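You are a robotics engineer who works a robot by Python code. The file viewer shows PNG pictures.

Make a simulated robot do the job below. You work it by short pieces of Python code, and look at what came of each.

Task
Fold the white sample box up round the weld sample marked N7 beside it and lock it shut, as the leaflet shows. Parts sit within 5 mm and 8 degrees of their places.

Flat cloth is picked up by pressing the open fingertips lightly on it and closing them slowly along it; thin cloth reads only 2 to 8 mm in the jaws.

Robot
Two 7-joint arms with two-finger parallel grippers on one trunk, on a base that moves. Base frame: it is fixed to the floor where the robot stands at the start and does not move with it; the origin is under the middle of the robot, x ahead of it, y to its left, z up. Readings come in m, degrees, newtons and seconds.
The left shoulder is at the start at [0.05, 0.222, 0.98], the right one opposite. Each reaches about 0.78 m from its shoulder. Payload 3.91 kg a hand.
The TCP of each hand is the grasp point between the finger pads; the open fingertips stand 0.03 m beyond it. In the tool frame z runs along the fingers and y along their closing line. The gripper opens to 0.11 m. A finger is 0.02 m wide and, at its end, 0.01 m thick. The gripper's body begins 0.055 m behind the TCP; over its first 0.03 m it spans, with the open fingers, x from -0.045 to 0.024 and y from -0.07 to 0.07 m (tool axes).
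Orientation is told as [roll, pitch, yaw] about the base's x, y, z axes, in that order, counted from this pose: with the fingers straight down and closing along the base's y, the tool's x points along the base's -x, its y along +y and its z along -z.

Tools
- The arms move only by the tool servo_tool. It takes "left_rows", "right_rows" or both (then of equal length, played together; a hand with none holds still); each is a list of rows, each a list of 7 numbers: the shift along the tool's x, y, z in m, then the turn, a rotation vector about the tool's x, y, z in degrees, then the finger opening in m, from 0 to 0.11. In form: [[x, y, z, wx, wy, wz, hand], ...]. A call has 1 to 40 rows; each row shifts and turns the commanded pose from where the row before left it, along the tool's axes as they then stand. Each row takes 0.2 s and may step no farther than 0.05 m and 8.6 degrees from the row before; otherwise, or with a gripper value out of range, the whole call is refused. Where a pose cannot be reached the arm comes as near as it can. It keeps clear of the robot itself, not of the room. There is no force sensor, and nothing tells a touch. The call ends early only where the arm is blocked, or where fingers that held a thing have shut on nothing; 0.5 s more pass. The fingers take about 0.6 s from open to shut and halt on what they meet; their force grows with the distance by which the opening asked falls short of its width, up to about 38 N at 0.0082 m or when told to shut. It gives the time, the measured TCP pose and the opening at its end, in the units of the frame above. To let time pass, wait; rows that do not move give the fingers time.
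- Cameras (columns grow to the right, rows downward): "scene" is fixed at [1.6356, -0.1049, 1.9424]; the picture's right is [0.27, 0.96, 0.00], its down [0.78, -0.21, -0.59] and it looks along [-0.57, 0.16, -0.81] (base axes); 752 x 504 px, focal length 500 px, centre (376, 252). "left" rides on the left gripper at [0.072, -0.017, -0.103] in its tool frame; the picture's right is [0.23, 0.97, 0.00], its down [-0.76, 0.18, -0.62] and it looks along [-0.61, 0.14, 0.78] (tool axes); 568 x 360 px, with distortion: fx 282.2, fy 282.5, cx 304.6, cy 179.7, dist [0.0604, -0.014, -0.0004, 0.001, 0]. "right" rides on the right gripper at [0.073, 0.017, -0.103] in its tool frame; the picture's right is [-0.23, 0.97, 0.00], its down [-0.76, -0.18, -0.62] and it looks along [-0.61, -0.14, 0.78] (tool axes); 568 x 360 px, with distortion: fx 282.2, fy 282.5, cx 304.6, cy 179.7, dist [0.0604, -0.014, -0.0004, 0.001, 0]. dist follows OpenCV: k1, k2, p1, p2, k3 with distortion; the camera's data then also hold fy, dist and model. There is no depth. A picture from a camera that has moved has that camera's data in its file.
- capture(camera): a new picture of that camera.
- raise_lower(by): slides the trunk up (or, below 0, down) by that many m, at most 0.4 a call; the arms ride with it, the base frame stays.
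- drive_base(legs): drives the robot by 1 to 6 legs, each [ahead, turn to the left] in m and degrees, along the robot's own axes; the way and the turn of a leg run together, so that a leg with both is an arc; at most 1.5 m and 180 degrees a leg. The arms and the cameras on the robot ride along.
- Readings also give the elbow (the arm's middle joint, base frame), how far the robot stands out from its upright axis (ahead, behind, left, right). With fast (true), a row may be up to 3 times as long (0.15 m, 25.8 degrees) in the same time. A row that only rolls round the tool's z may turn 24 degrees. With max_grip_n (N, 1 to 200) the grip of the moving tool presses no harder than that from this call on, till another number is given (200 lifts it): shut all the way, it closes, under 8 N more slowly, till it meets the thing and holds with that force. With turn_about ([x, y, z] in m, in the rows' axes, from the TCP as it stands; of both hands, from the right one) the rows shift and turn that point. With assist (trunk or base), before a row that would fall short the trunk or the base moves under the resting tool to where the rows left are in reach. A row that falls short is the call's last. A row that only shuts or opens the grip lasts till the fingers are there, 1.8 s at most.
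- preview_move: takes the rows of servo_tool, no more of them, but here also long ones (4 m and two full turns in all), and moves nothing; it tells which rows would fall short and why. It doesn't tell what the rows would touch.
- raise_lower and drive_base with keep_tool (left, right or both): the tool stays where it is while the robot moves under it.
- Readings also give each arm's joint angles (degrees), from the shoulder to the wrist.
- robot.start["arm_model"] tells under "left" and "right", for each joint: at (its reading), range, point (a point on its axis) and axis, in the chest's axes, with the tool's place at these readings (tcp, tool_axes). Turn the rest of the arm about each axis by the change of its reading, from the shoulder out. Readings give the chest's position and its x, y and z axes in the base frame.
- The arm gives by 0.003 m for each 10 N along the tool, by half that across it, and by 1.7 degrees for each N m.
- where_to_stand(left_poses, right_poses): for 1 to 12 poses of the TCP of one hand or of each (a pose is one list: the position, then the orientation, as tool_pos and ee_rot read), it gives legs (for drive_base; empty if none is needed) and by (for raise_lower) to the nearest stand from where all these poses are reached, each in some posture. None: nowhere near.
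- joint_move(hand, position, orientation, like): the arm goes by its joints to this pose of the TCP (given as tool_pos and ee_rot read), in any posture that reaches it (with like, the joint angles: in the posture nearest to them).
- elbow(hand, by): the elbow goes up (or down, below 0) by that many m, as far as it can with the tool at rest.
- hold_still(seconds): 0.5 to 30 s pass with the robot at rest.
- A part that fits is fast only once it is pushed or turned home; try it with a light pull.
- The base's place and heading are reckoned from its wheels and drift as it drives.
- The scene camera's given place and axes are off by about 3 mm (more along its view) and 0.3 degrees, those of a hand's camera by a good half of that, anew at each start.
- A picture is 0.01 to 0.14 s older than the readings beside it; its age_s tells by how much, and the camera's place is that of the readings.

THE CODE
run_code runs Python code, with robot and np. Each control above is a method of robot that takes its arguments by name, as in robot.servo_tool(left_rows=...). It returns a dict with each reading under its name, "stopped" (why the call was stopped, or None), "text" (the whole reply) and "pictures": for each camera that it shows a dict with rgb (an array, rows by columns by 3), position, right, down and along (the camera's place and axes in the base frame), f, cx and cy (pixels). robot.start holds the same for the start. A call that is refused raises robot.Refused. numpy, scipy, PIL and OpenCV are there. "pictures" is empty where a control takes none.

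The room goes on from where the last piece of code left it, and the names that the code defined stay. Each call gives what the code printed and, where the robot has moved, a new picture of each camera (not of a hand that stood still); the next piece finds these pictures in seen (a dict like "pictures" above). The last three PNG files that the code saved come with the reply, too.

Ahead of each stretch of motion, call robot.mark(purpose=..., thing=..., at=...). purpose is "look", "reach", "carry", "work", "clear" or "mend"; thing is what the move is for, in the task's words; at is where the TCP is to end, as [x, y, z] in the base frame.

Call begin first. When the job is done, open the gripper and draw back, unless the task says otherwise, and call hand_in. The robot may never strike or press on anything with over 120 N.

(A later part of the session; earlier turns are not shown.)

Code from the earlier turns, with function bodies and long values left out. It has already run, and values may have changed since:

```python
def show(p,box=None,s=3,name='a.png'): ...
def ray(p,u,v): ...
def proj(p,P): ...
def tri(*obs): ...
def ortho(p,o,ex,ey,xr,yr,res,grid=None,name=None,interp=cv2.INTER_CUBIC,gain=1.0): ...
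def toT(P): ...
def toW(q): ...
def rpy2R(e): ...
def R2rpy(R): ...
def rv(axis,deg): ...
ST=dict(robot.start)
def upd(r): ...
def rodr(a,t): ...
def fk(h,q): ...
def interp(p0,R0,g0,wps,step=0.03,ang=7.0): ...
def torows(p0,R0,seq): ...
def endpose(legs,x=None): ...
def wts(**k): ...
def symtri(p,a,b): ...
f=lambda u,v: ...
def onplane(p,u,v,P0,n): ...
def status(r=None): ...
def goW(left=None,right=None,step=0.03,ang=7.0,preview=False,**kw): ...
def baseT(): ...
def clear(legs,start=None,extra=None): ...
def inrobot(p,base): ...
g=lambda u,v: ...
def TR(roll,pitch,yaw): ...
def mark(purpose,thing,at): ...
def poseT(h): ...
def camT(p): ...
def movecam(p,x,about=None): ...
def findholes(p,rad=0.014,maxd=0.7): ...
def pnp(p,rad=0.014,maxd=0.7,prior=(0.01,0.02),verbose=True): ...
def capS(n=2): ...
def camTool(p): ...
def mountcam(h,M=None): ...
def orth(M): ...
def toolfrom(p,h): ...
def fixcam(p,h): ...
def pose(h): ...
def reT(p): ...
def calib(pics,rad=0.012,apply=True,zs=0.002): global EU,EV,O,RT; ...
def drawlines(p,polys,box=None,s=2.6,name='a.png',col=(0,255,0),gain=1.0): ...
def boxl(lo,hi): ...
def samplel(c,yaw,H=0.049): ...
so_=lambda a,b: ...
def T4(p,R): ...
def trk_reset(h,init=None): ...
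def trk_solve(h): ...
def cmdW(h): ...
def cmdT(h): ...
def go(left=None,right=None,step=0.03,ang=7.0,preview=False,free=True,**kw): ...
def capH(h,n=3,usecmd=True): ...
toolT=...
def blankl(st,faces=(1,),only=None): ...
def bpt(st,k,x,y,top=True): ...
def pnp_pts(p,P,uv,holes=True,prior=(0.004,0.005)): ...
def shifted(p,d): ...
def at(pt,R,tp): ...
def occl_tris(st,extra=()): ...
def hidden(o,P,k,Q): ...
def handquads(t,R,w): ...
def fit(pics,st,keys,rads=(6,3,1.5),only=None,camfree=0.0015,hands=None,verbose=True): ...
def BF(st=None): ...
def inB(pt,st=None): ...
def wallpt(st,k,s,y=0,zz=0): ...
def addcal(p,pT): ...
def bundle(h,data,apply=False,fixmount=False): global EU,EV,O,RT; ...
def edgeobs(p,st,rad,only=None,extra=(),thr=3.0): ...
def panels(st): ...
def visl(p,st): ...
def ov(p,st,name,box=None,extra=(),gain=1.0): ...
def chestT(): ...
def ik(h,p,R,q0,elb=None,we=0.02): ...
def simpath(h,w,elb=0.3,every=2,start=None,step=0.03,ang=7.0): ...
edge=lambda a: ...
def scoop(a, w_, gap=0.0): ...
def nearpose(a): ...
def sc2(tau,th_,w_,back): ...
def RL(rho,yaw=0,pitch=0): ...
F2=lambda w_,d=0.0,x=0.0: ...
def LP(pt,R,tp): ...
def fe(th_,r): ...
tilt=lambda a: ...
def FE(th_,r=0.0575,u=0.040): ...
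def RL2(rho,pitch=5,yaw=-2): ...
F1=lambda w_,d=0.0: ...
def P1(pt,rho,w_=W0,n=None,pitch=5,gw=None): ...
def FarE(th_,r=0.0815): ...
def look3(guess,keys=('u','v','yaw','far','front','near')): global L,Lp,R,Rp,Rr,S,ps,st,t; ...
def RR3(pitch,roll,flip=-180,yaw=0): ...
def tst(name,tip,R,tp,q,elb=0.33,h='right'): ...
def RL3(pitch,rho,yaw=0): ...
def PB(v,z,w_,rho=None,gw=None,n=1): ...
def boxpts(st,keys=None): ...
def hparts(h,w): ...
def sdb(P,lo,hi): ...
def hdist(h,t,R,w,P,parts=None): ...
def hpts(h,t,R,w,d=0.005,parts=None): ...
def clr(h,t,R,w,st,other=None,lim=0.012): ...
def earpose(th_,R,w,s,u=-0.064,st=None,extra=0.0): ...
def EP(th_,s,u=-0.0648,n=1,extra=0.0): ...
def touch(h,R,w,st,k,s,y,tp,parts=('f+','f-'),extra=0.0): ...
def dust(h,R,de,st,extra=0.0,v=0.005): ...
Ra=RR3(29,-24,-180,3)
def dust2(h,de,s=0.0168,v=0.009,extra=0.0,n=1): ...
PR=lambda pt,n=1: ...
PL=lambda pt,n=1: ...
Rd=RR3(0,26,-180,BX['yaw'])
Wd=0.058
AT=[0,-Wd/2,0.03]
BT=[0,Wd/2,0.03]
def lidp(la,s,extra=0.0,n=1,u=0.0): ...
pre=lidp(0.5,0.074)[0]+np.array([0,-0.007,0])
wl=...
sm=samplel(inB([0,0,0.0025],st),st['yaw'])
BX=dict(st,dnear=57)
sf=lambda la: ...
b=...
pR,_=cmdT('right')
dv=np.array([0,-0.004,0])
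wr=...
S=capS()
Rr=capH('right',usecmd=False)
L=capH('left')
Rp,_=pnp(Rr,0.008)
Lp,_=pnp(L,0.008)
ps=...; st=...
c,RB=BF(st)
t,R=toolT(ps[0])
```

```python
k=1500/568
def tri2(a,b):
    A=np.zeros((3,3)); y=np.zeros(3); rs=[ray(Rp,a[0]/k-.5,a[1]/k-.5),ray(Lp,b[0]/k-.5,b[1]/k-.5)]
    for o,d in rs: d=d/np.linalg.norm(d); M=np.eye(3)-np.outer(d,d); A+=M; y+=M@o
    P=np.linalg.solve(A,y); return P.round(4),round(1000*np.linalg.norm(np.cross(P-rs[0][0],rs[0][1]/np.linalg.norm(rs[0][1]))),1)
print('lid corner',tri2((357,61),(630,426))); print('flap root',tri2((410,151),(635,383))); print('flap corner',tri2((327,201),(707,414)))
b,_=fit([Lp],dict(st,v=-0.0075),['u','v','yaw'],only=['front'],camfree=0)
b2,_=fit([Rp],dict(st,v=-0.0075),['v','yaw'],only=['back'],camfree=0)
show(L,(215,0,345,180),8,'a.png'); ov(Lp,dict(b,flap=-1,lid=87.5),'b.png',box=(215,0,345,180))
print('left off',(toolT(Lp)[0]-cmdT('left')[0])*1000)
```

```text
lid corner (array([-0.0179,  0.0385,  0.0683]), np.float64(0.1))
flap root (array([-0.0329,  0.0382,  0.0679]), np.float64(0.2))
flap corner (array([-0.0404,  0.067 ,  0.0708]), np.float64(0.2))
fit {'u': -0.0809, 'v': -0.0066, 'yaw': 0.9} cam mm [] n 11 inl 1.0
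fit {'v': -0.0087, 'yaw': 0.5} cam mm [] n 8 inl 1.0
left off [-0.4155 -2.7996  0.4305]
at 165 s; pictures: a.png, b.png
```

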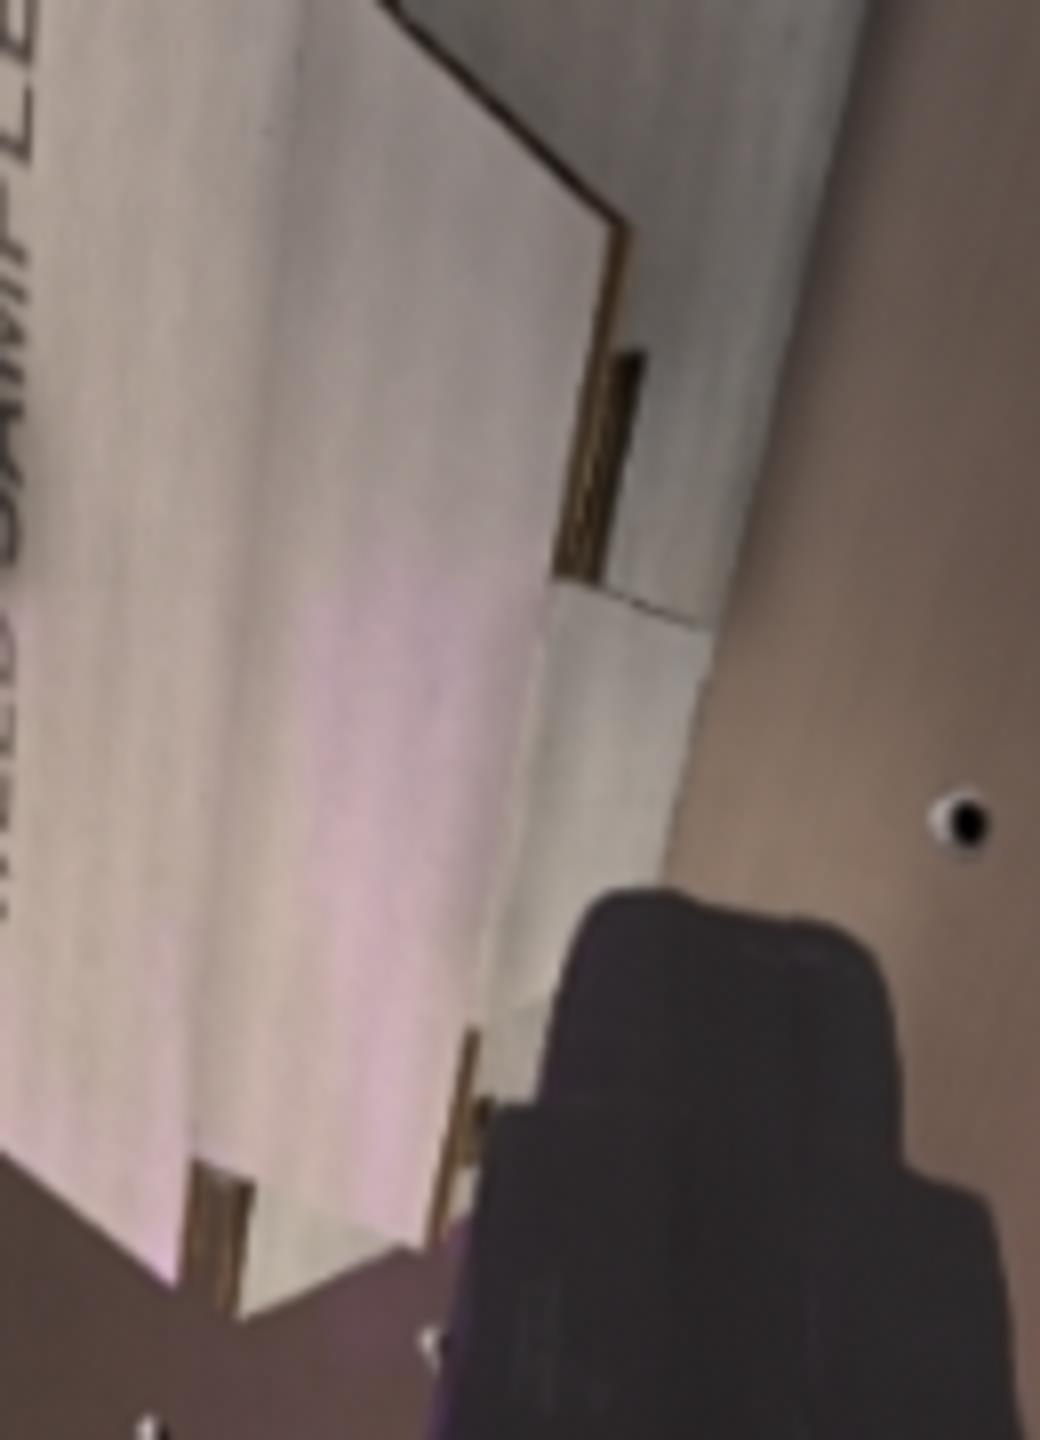

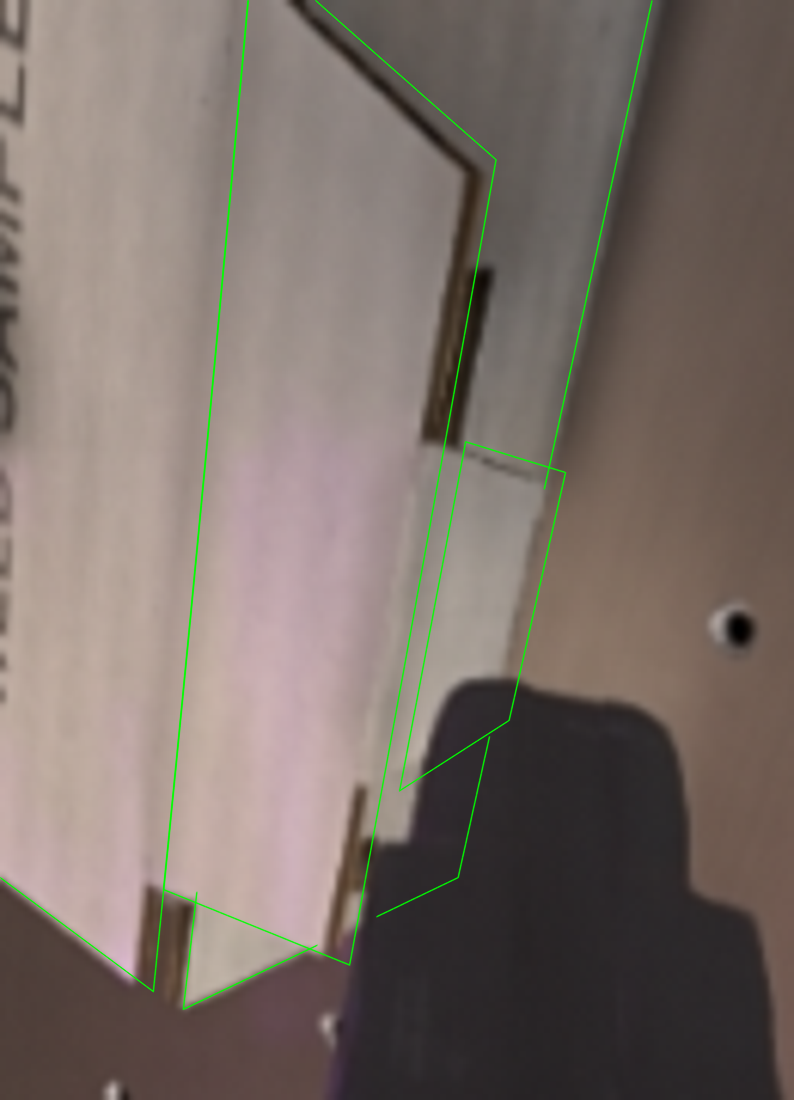

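```python
BX=dict(st,u=-0.0809,v=-0.0078,yaw=0.2,lid=89.7,flap=0,tongue=88,dnear=88,dfar=88); offL=np.array([-0.0004,-0.0028,0.001])
Rf=RL3(0,37,BX['yaw']); C1=[0,-0.01,0.03]
def flp(ph,s=0.0235,extra=0.0,n=1): return (touch('left',Rf,0.0,dict(BX,flap=ph),'flap',s,0,C1,extra=extra)[0]-offL,Rf,0.0,n)
sF=lambda ph:np.interp(ph,[0,37,90],[0.0225,0.0215,0.0245])
pR,_=cmdT('right'); pL,_=cmdT('left')
f0=flp(-6,sF(0))
wl=[(f0[0]+[0,0.006,0.009],Rf,0.0,2),(f0[0]+[0,0,0.002],Rf,0.0,2)]+[flp(ph,sF(ph)) for ph in (4,15,26,37,47,56)]
c,RB=BF()
for w in wl: print((RB.T@(w[0]+offL+Rf@C1-c)).round(4))
wr=[(pR+[0,0.0005,-0.002],Rd,Wd,2)]
print(clr('left',flp(90)[0]+offL,Rf,0,dict(BX,flap=90),('right',pR,Rd,Wd)))
mark('work','lid flap of the sample box',wl[-1][0])
r=go(left=wl,right=wr,free=False)
def look4(guess,keys):
    global S,Rr,L,Rp,Lp,st,ps,c,RB
    S=capS(); Rr=capH('right',usecmd=False); L=capH('left',usecmd=False); Rp,_=pnp(Rr,0.008); Lp,_=pnp(L,0.008)
    st,ps=fit([Rp,Lp],dict(BX,**guess),keys,camfree=0.0005); c,RB=BF(st)
    t,R=toolT(ps[0]); print('R',(t-cmdT('right')[0])*1000,RB.T@(t+R@AT-c),RB.T@(t+R@BT-c))
    t,R=toolT(ps[1]); print('L',(t-cmdT('left')[0])*1000,RB.T@(t+R@C1-c))
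look4(dict(flap=52),['u','v','yaw','lid','flap'])
print('tongue tip',RB.T@(wallpt(st,'tongue',0.016)-c))
ov(ps[1],st,'a.png',box=(200,0,400,220)); show(L,(200,0,400,220),5,'b.png'); ov(S,st,'c.png',box=(200,240,310,330))
```

```text
[0.     0.0737 0.0841]
[-0.      0.0677  0.0771]
[-0.     0.069  0.069]
[-0.      0.0688  0.0628]
[-0.      0.0671  0.0571]
[-0.      0.0642  0.0521]
[-0.      0.0622  0.0487]
[-0.      0.0595  0.0457]
{'f+:front': 10.8, 'f-:front': 3.3, 'f-:lid': 8.4, 'f+:flap': 7.0, 'f-:flap': 0.1, 'f+:tongue': 8.3, 'f-:tongue': 5.0, 'other': 39.0}
left dev mm [ 0.2  0.1 -0.6] deg [-0.1  0.2  0.2] left cmd [-0.0808  0.0806  0.0626] [-37.    0.    0.2] w 0.0 q [103.2, 26.2, -122.1, 115.5, -114.9, 28.1, -51.9] elb [-0.02  0.44  0.35]
right dev mm [ 1.2 -0.5  0.3] deg [ 0.  -0.1  0.1] right cmd [-0.0829 -0.0392  0.0769] [ -26.     0.  -179.6] w 0.0583 q [78.9, 42.9, -84.1, 92.3, -74.3, 77.8, 22.6] elb [-0.35 -0.23  0.26]
t 167.4 rows 10 chest 1.1805
holes 10 med err 0.33 bad 0 dpos mm [-0.481  -0.2237  1.0402] drot [-0.0174  0.2135 -0.0317]
holes 9 med err 0.22 bad 1 dpos mm [ 0.1979 -0.983   1.6223] drot [0.1343 0.0997 0.0148]
fit {'u': -0.0811, 'v': -0.0096, 'yaw': -1.1, 'lid': 92.1, 'flap': 38.9} cam mm [ 0.1 -0.1 -0.  -0.1  0.1 -0.2] n 107 inl 0.87
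R [ 0.4547 -0.7427  1.5424] [-0.0019  0.0089  0.0642] [-0.0005 -0.0432  0.0387]
L [ 0.2108 -0.6284  0.5655] [-0.0006  0.0635  0.0453]
tongue tip [-0.      0.059   0.0278]
at 167 s; pictures: scene, left, a.png, b.png, c.png
```

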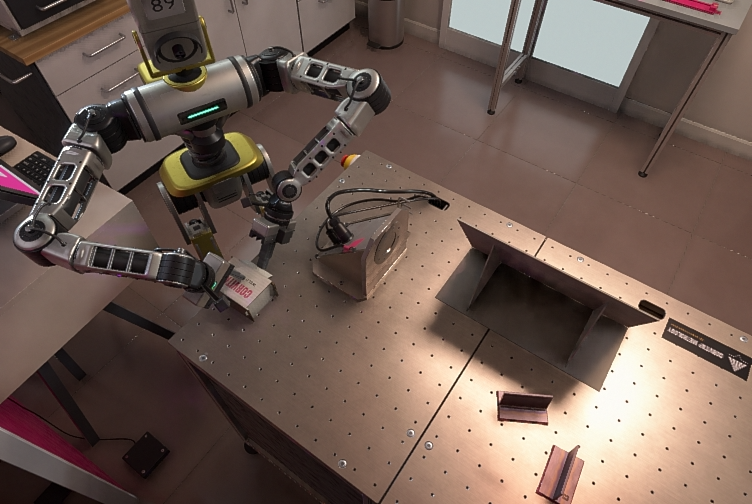

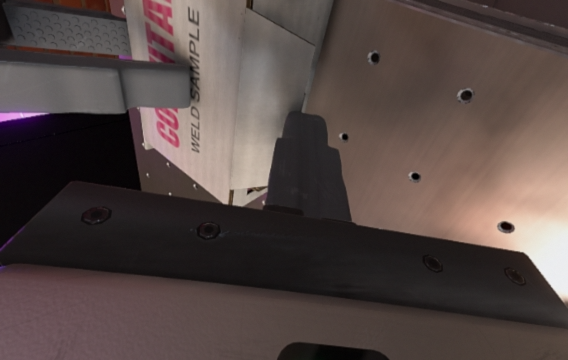

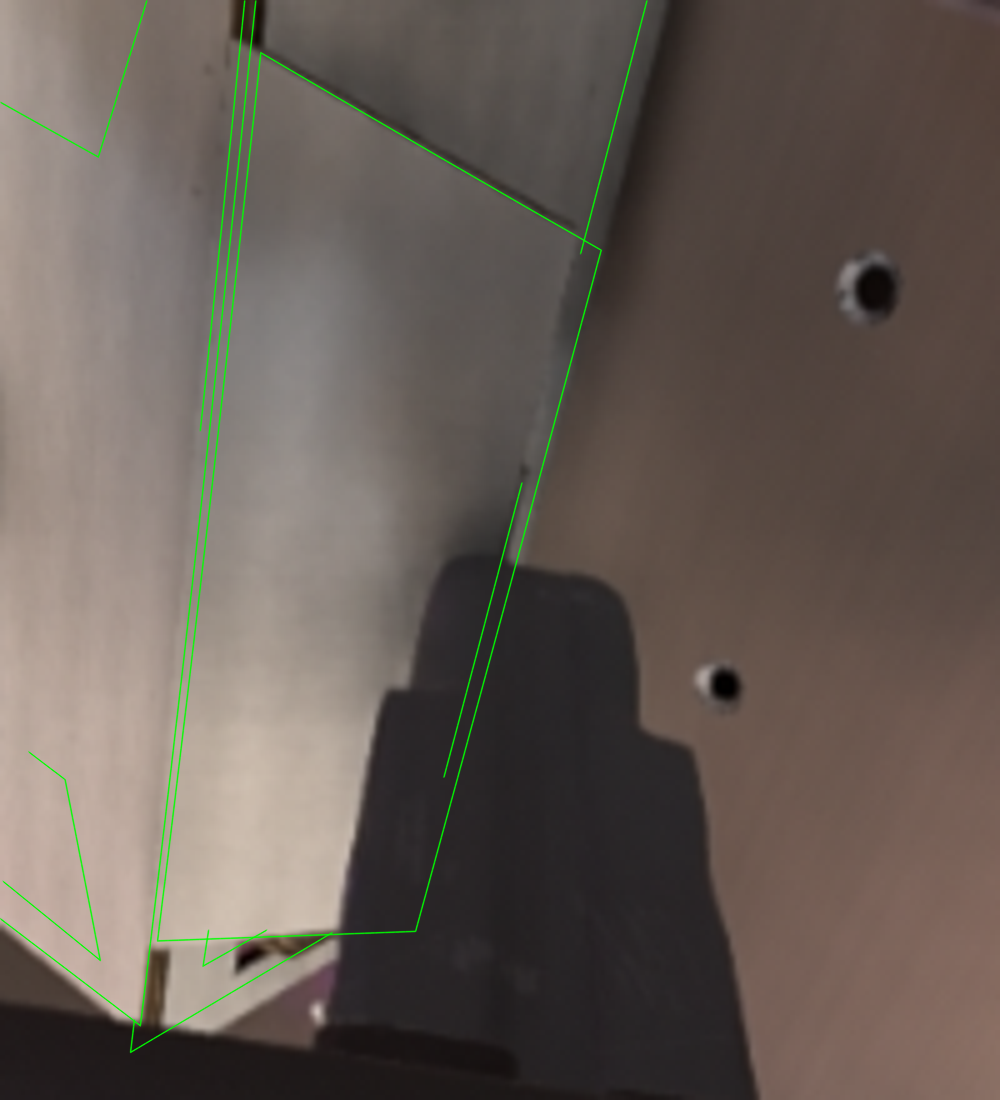

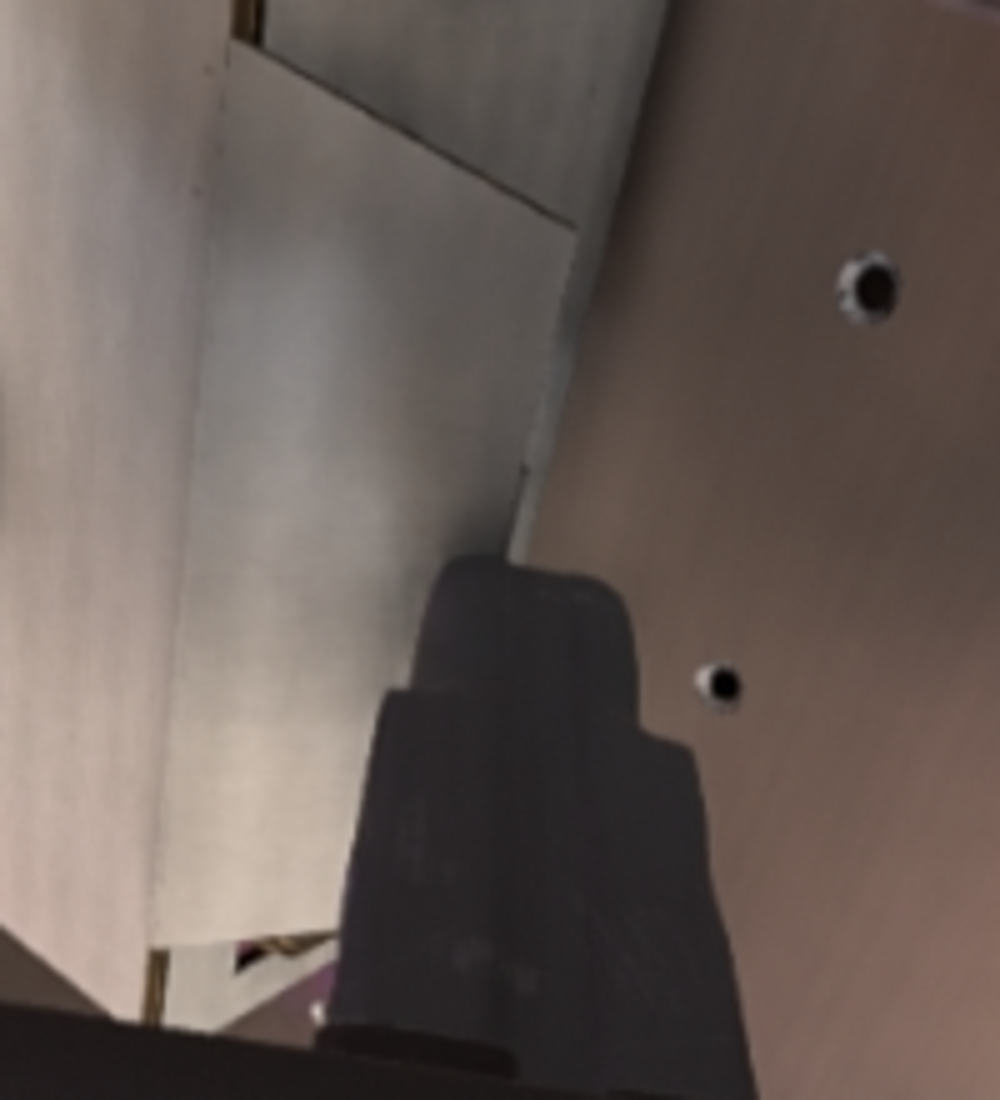

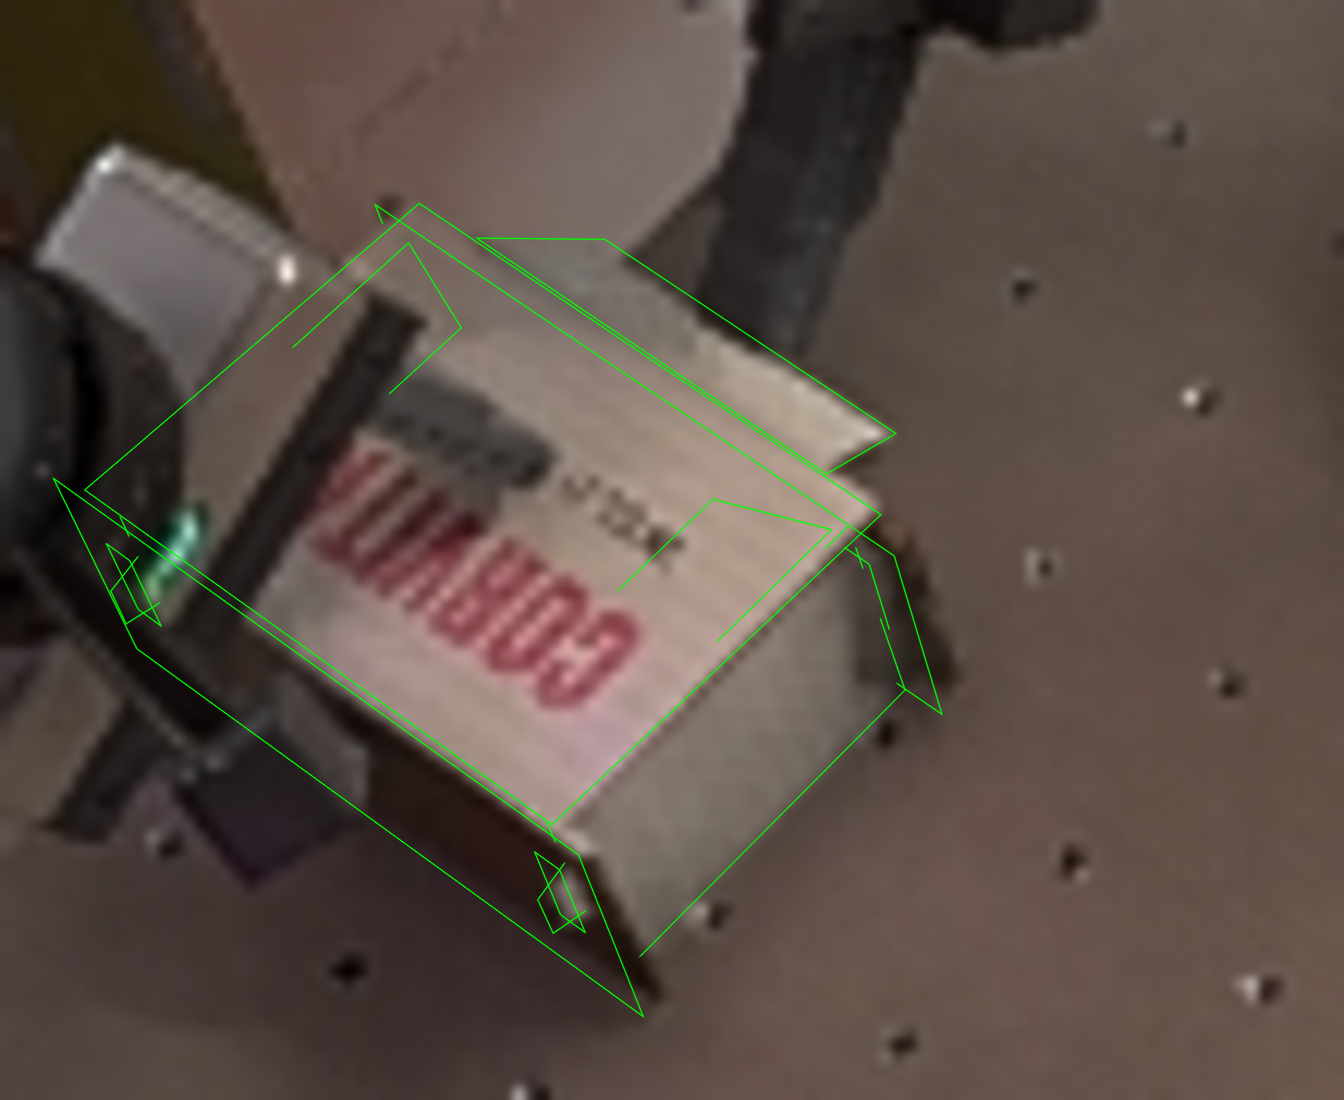

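```python
c,RB=BF(BX)
def vz(p,uv):
    o,d=ray(p,uv[0]-.5,uv[1]-.5); return RB.T@(o-c),RB.T@d
for uv,u_ in (((246.6,8),-0.048),((230,190.2),0.048)):
    o,d=vz(Lp,uv); print('root: at v',(o+d*(0.046-o[1])/d[1]).round(4),'at u',(o+d*(u_-o[0])/d[0]).round(4))
o,d=vz(Lp,(315.4,45.6)); print([(o+d*(z-o[2])/d[2]).round(4) for z in (0.046,0.043,0.040)])
o,d=vz(S,(272.3,275.4)); print('scene',(o+d*(0.0405-o[0])/d[0]).round(4))
o,d=vz(Lp,(200+668/5,0.5)); print('wall foot',(o+d*(0.001-o[2])/d[2]).round(4))
t,R=toolT(Lp); print('C1',RB.T@(t+R@C1-c)); t,R=toolT(Rp); print('A,B',RB.T@(t+R@AT-c),RB.T@(t+R@BT-c))
ov(Lp,dict(BX,flap=47,lid=90),'a.png',box=(200,0,400,220)); ov(Rp,dict(BX,flap=47,lid=90),'b.png')
for ph in (47,55,60,64,70,80,90): print(ph,(RB.T@(wallpt(dict(BX,flap=ph,lid=90),'tongue',0.016)-c)).round(4))
```

```text
root: at v [-0.0477  0.046   0.0643] at u [-0.048   0.0471  0.0654]
root: at v [0.0474 0.046  0.0646] at u [0.048  0.0455 0.0641]
[array([-0.041 ,  0.0689,  0.046 ]), array([-0.0403,  0.0671,  0.043 ]), array([-0.0395,  0.0652,  0.04  ])]
scene [0.0405 0.0654 0.0424]
wall foot [-0.0531  0.0454  0.001 ]
C1 [0.0007 0.0616 0.0454]
A,B [-0.002   0.0071  0.0642] [-0.0018 -0.045   0.0388]
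47 [-0.      0.0556  0.0298]
55 [-0.      0.0508  0.0289]
60 [-0.      0.0478  0.0286]
64 [-0.      0.0453  0.0286]
70 [-0.      0.0417  0.0289]
80 [-0.      0.0357  0.0302]
90 [-0.      0.0301  0.0325]
at 167 s; pictures: a.png, b.png
```

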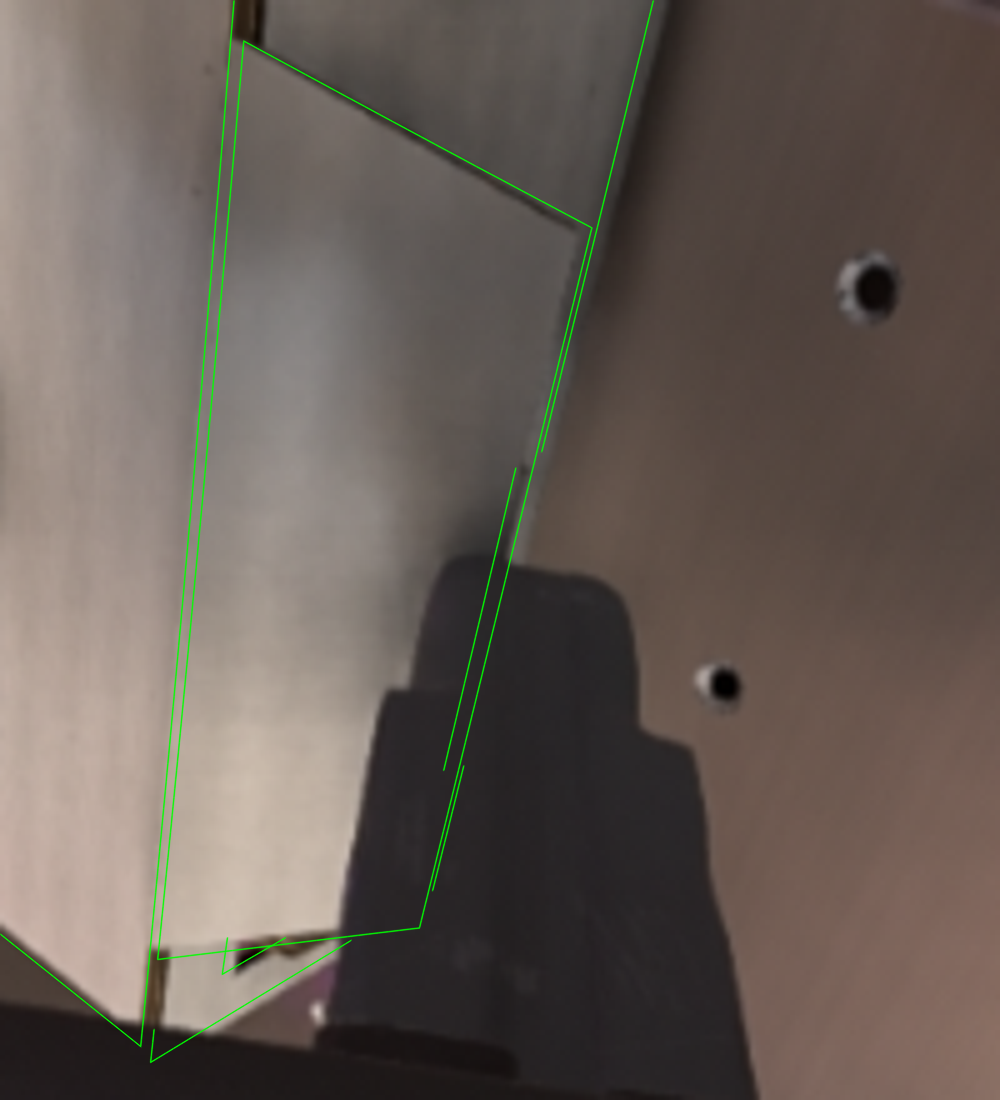

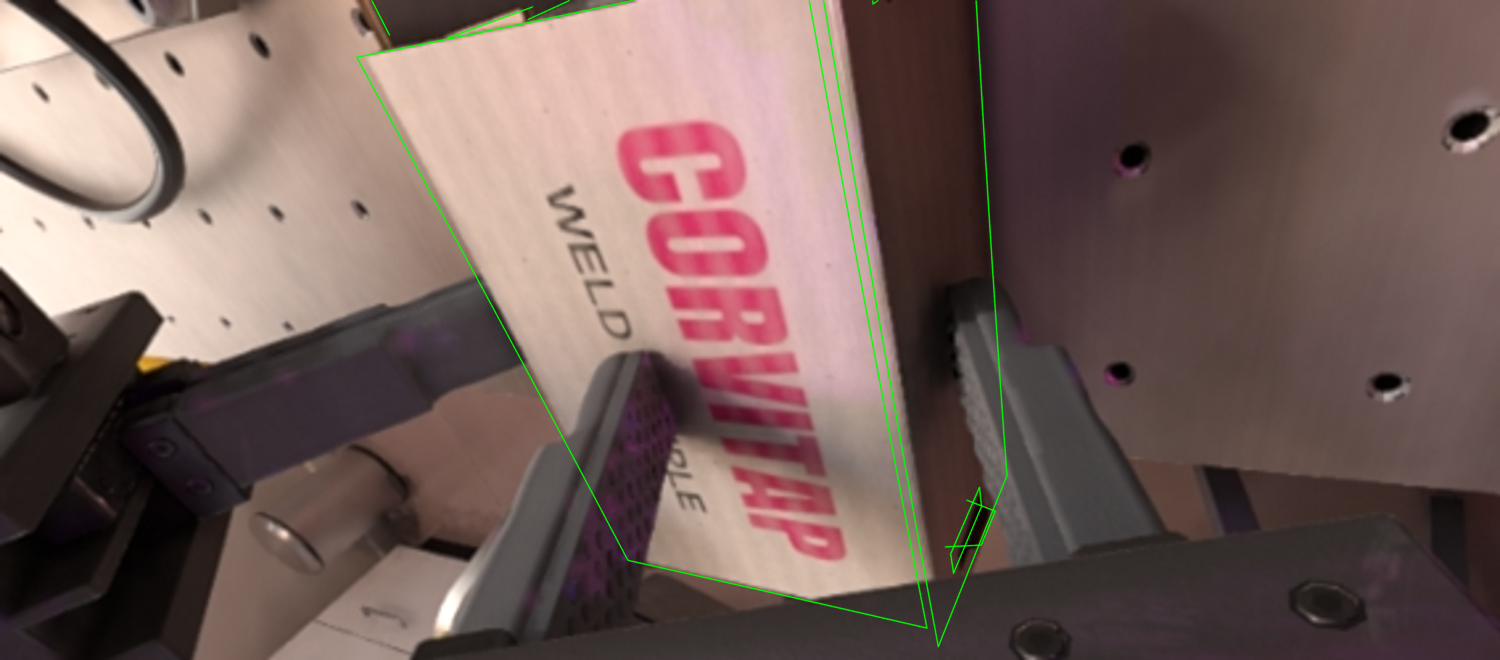

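```python
offL=np.array([0.0002,-0.0008,0.0006]); BX['lid']=90
wl=[flp(ph,sF(ph)) for ph in (60,67,74,81)]
mark('work','tongue into the front slot',wl[-1][0])
r=go(left=wl,free=False)
def look5(ph):
    global S,Rr,L,Rp,Lp
    S=capS(); Rr=capH('right',usecmd=False); L=capH('left',usecmd=False); Rp,_=pnp(Rr,0.008); Lp,_=pnp(L,0.008)
    t,R=toolT(Lp); print('C1',RB.T@(t+R@C1-c),(t-cmdT('left')[0])*1000); t,R=toolT(Rp); print('A,B',RB.T@(t+R@AT-c),RB.T@(t+R@BT-c),ST['right_gripper_width'])
    ov(Lp,dict(BX,flap=ph),'a.png',box=(200,0,400,220)); show(L,(200,0,400,220),5,'b.png'); show(S,(200,240,310,330),12,'c.png')
look5(77)
```

```text
left dev mm [0.6 0.4 0.3] deg [0.1 0.3 0.2] left cmd [-0.0814  0.0702  0.0573] [-37.   -0.    0.2] w 0.0 q [101.9, 24.2, -121.7, 113.3, -115.0, 28.3, -51.6] elb [-0.02  0.43  0.35]
t 168.5 rows 4 chest 1.1804
holes 11 med err 0.31 bad 1 dpos mm [-0.0494 -0.3176  1.188 ] drot [-0.0332  0.3461 -0.0514]
holes 6 med err 0.11 bad 1 dpos mm [-0.7574 -1.4561  0.682 ] drot [ 0.4965 -0.1705  0.0446]
C1 [0.0001 0.052  0.0398] [ 0.1568 -0.1636  0.7358]
A,B [-0.0019  0.007   0.0644] [-0.0017 -0.0452  0.0389] 0.0585
at 169 s; pictures: scene, left, a.png, b.png, c.png
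```

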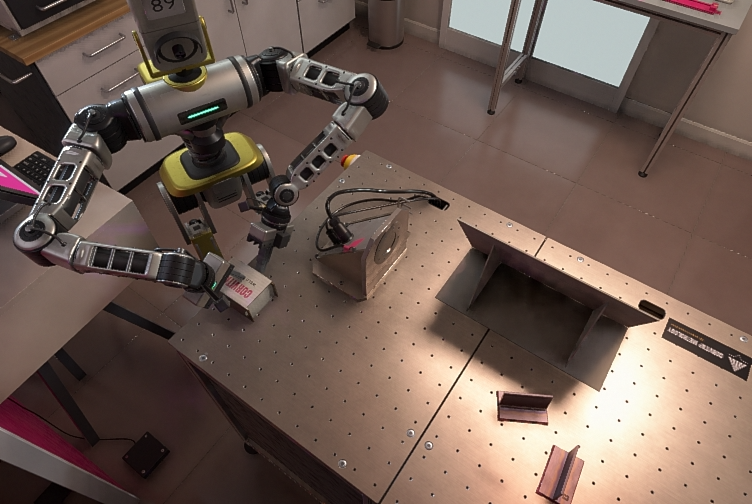

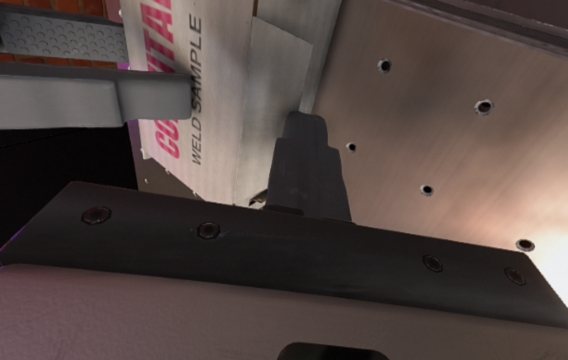

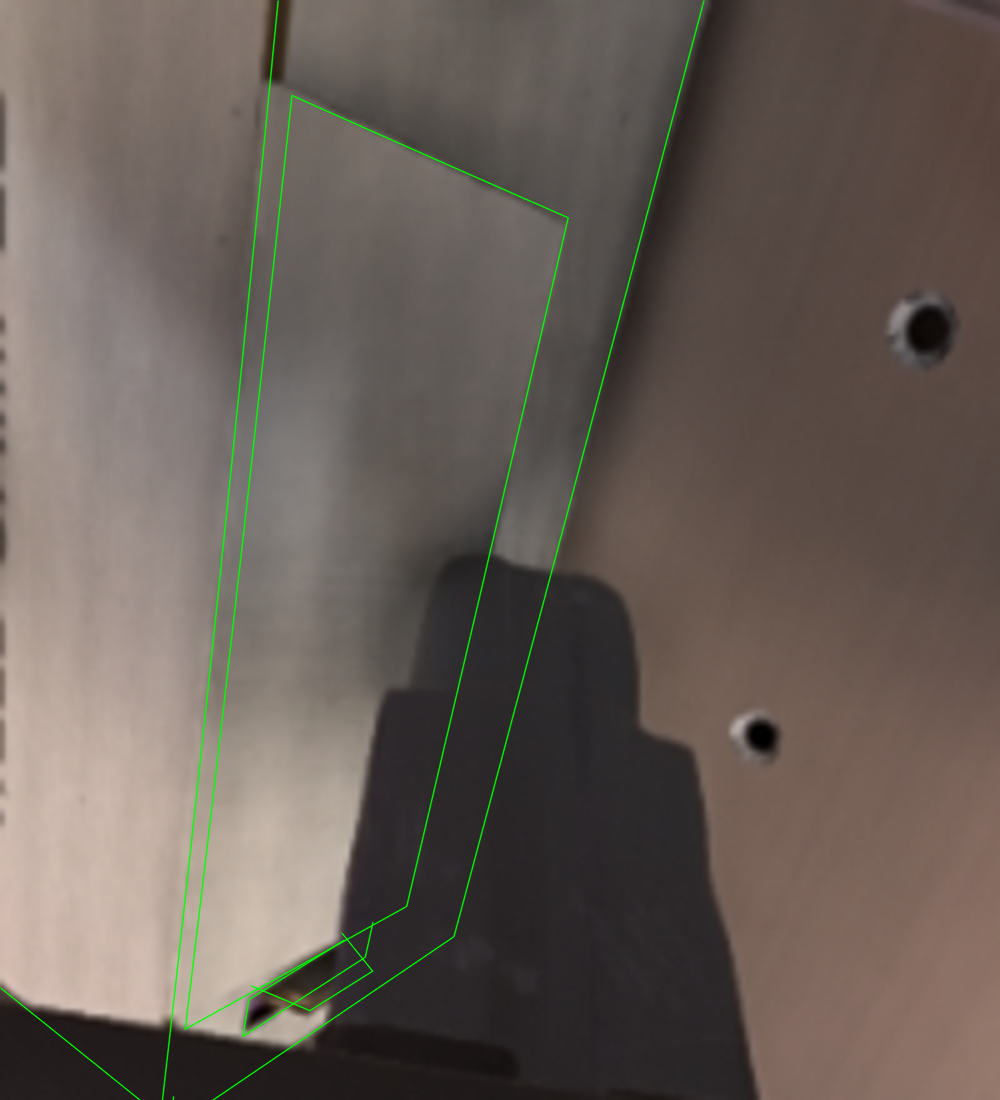

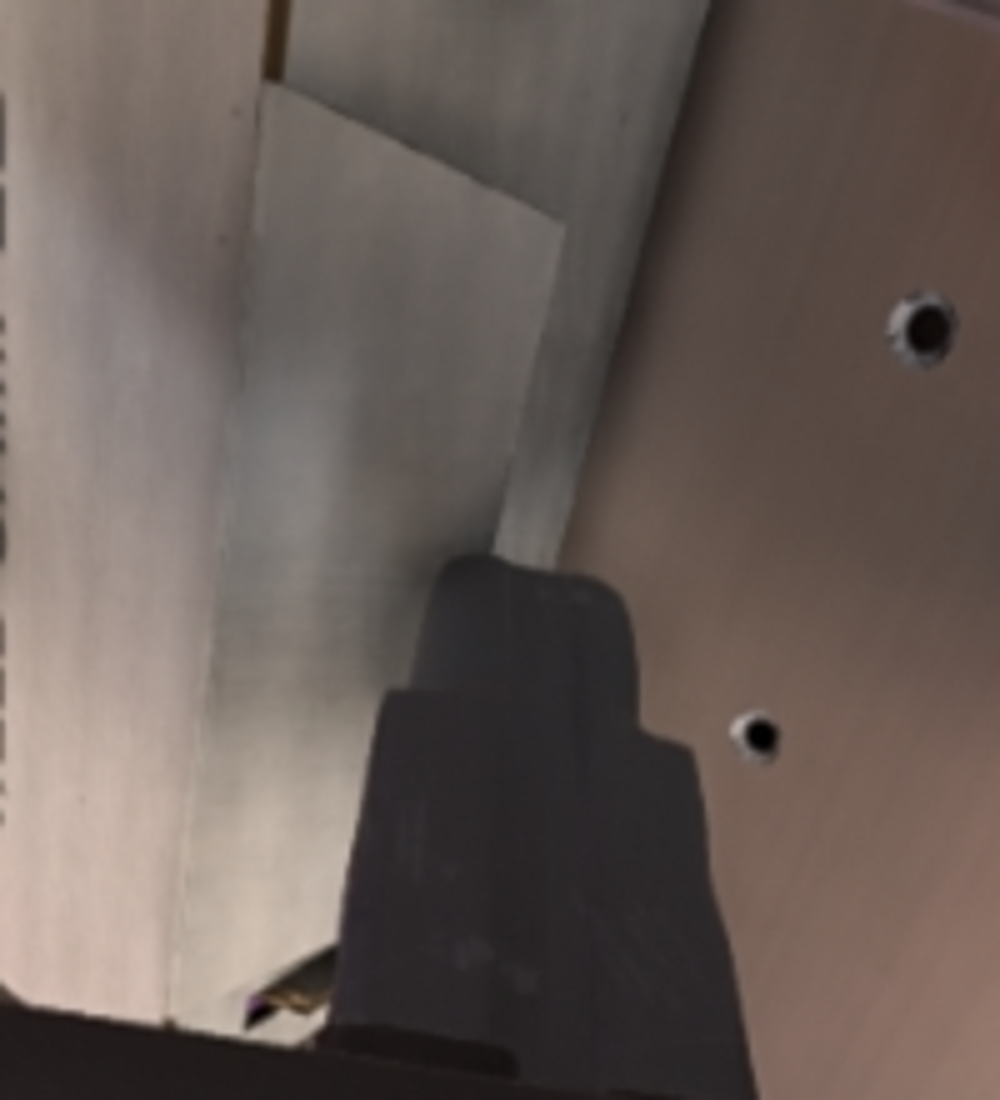

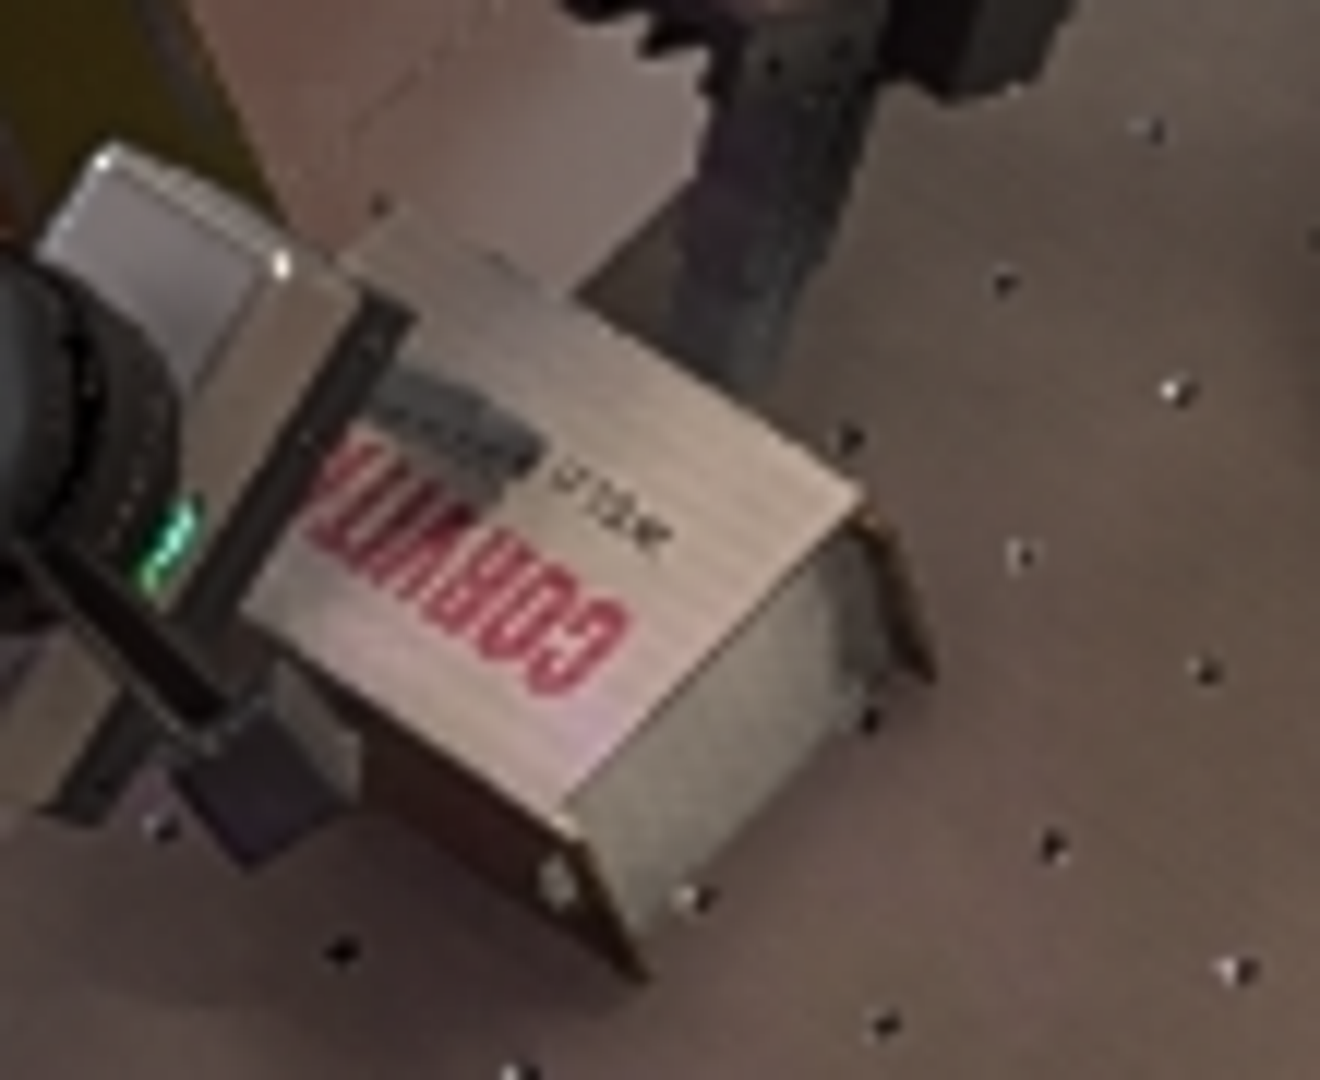

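```python
wl=[flp(86,0.0245),flp(90,0.0245),flp(90,0.0245,0.002),flp(90,0.0245,0.004),flp(90,0.0245,0.0055)]
mark('work','tongue into the front slot',wl[-1][0])
r=go(left=wl,free=False)
look5(90)
```

```text
left dev mm [ 1.4  3.3 -0.8] deg [0.4 0.3 0.3] left cmd [-0.0813  0.0606  0.0563] [-37.    0.    0.2] w 0.0 q [101.5, 22.5, -121.3, 111.7, -114.0, 28.5, -51.8] elb [-0.02  0.42  0.35]
t 169.8 rows 5 chest 1.1804
holes 11 med err 0.21 bad 1 dpos mm [ 0.9295 -0.2896  1.2211] drot [-0.0286  0.0626  0.0812]
holes 7 med err 0.21 bad 2 dpos mm [-1.0681 -2.5708  0.8111] drot [0.1411 0.1199 0.1501]
C1 [0.0002 0.0437 0.0379] [ 0.2983  1.1642 -0.2369]
A,B [-0.0023  0.0054  0.0641] [-0.0021 -0.0468  0.0389] 0.0585
at 170 s; pictures: scene, left, a.png, b.png, c.png
```

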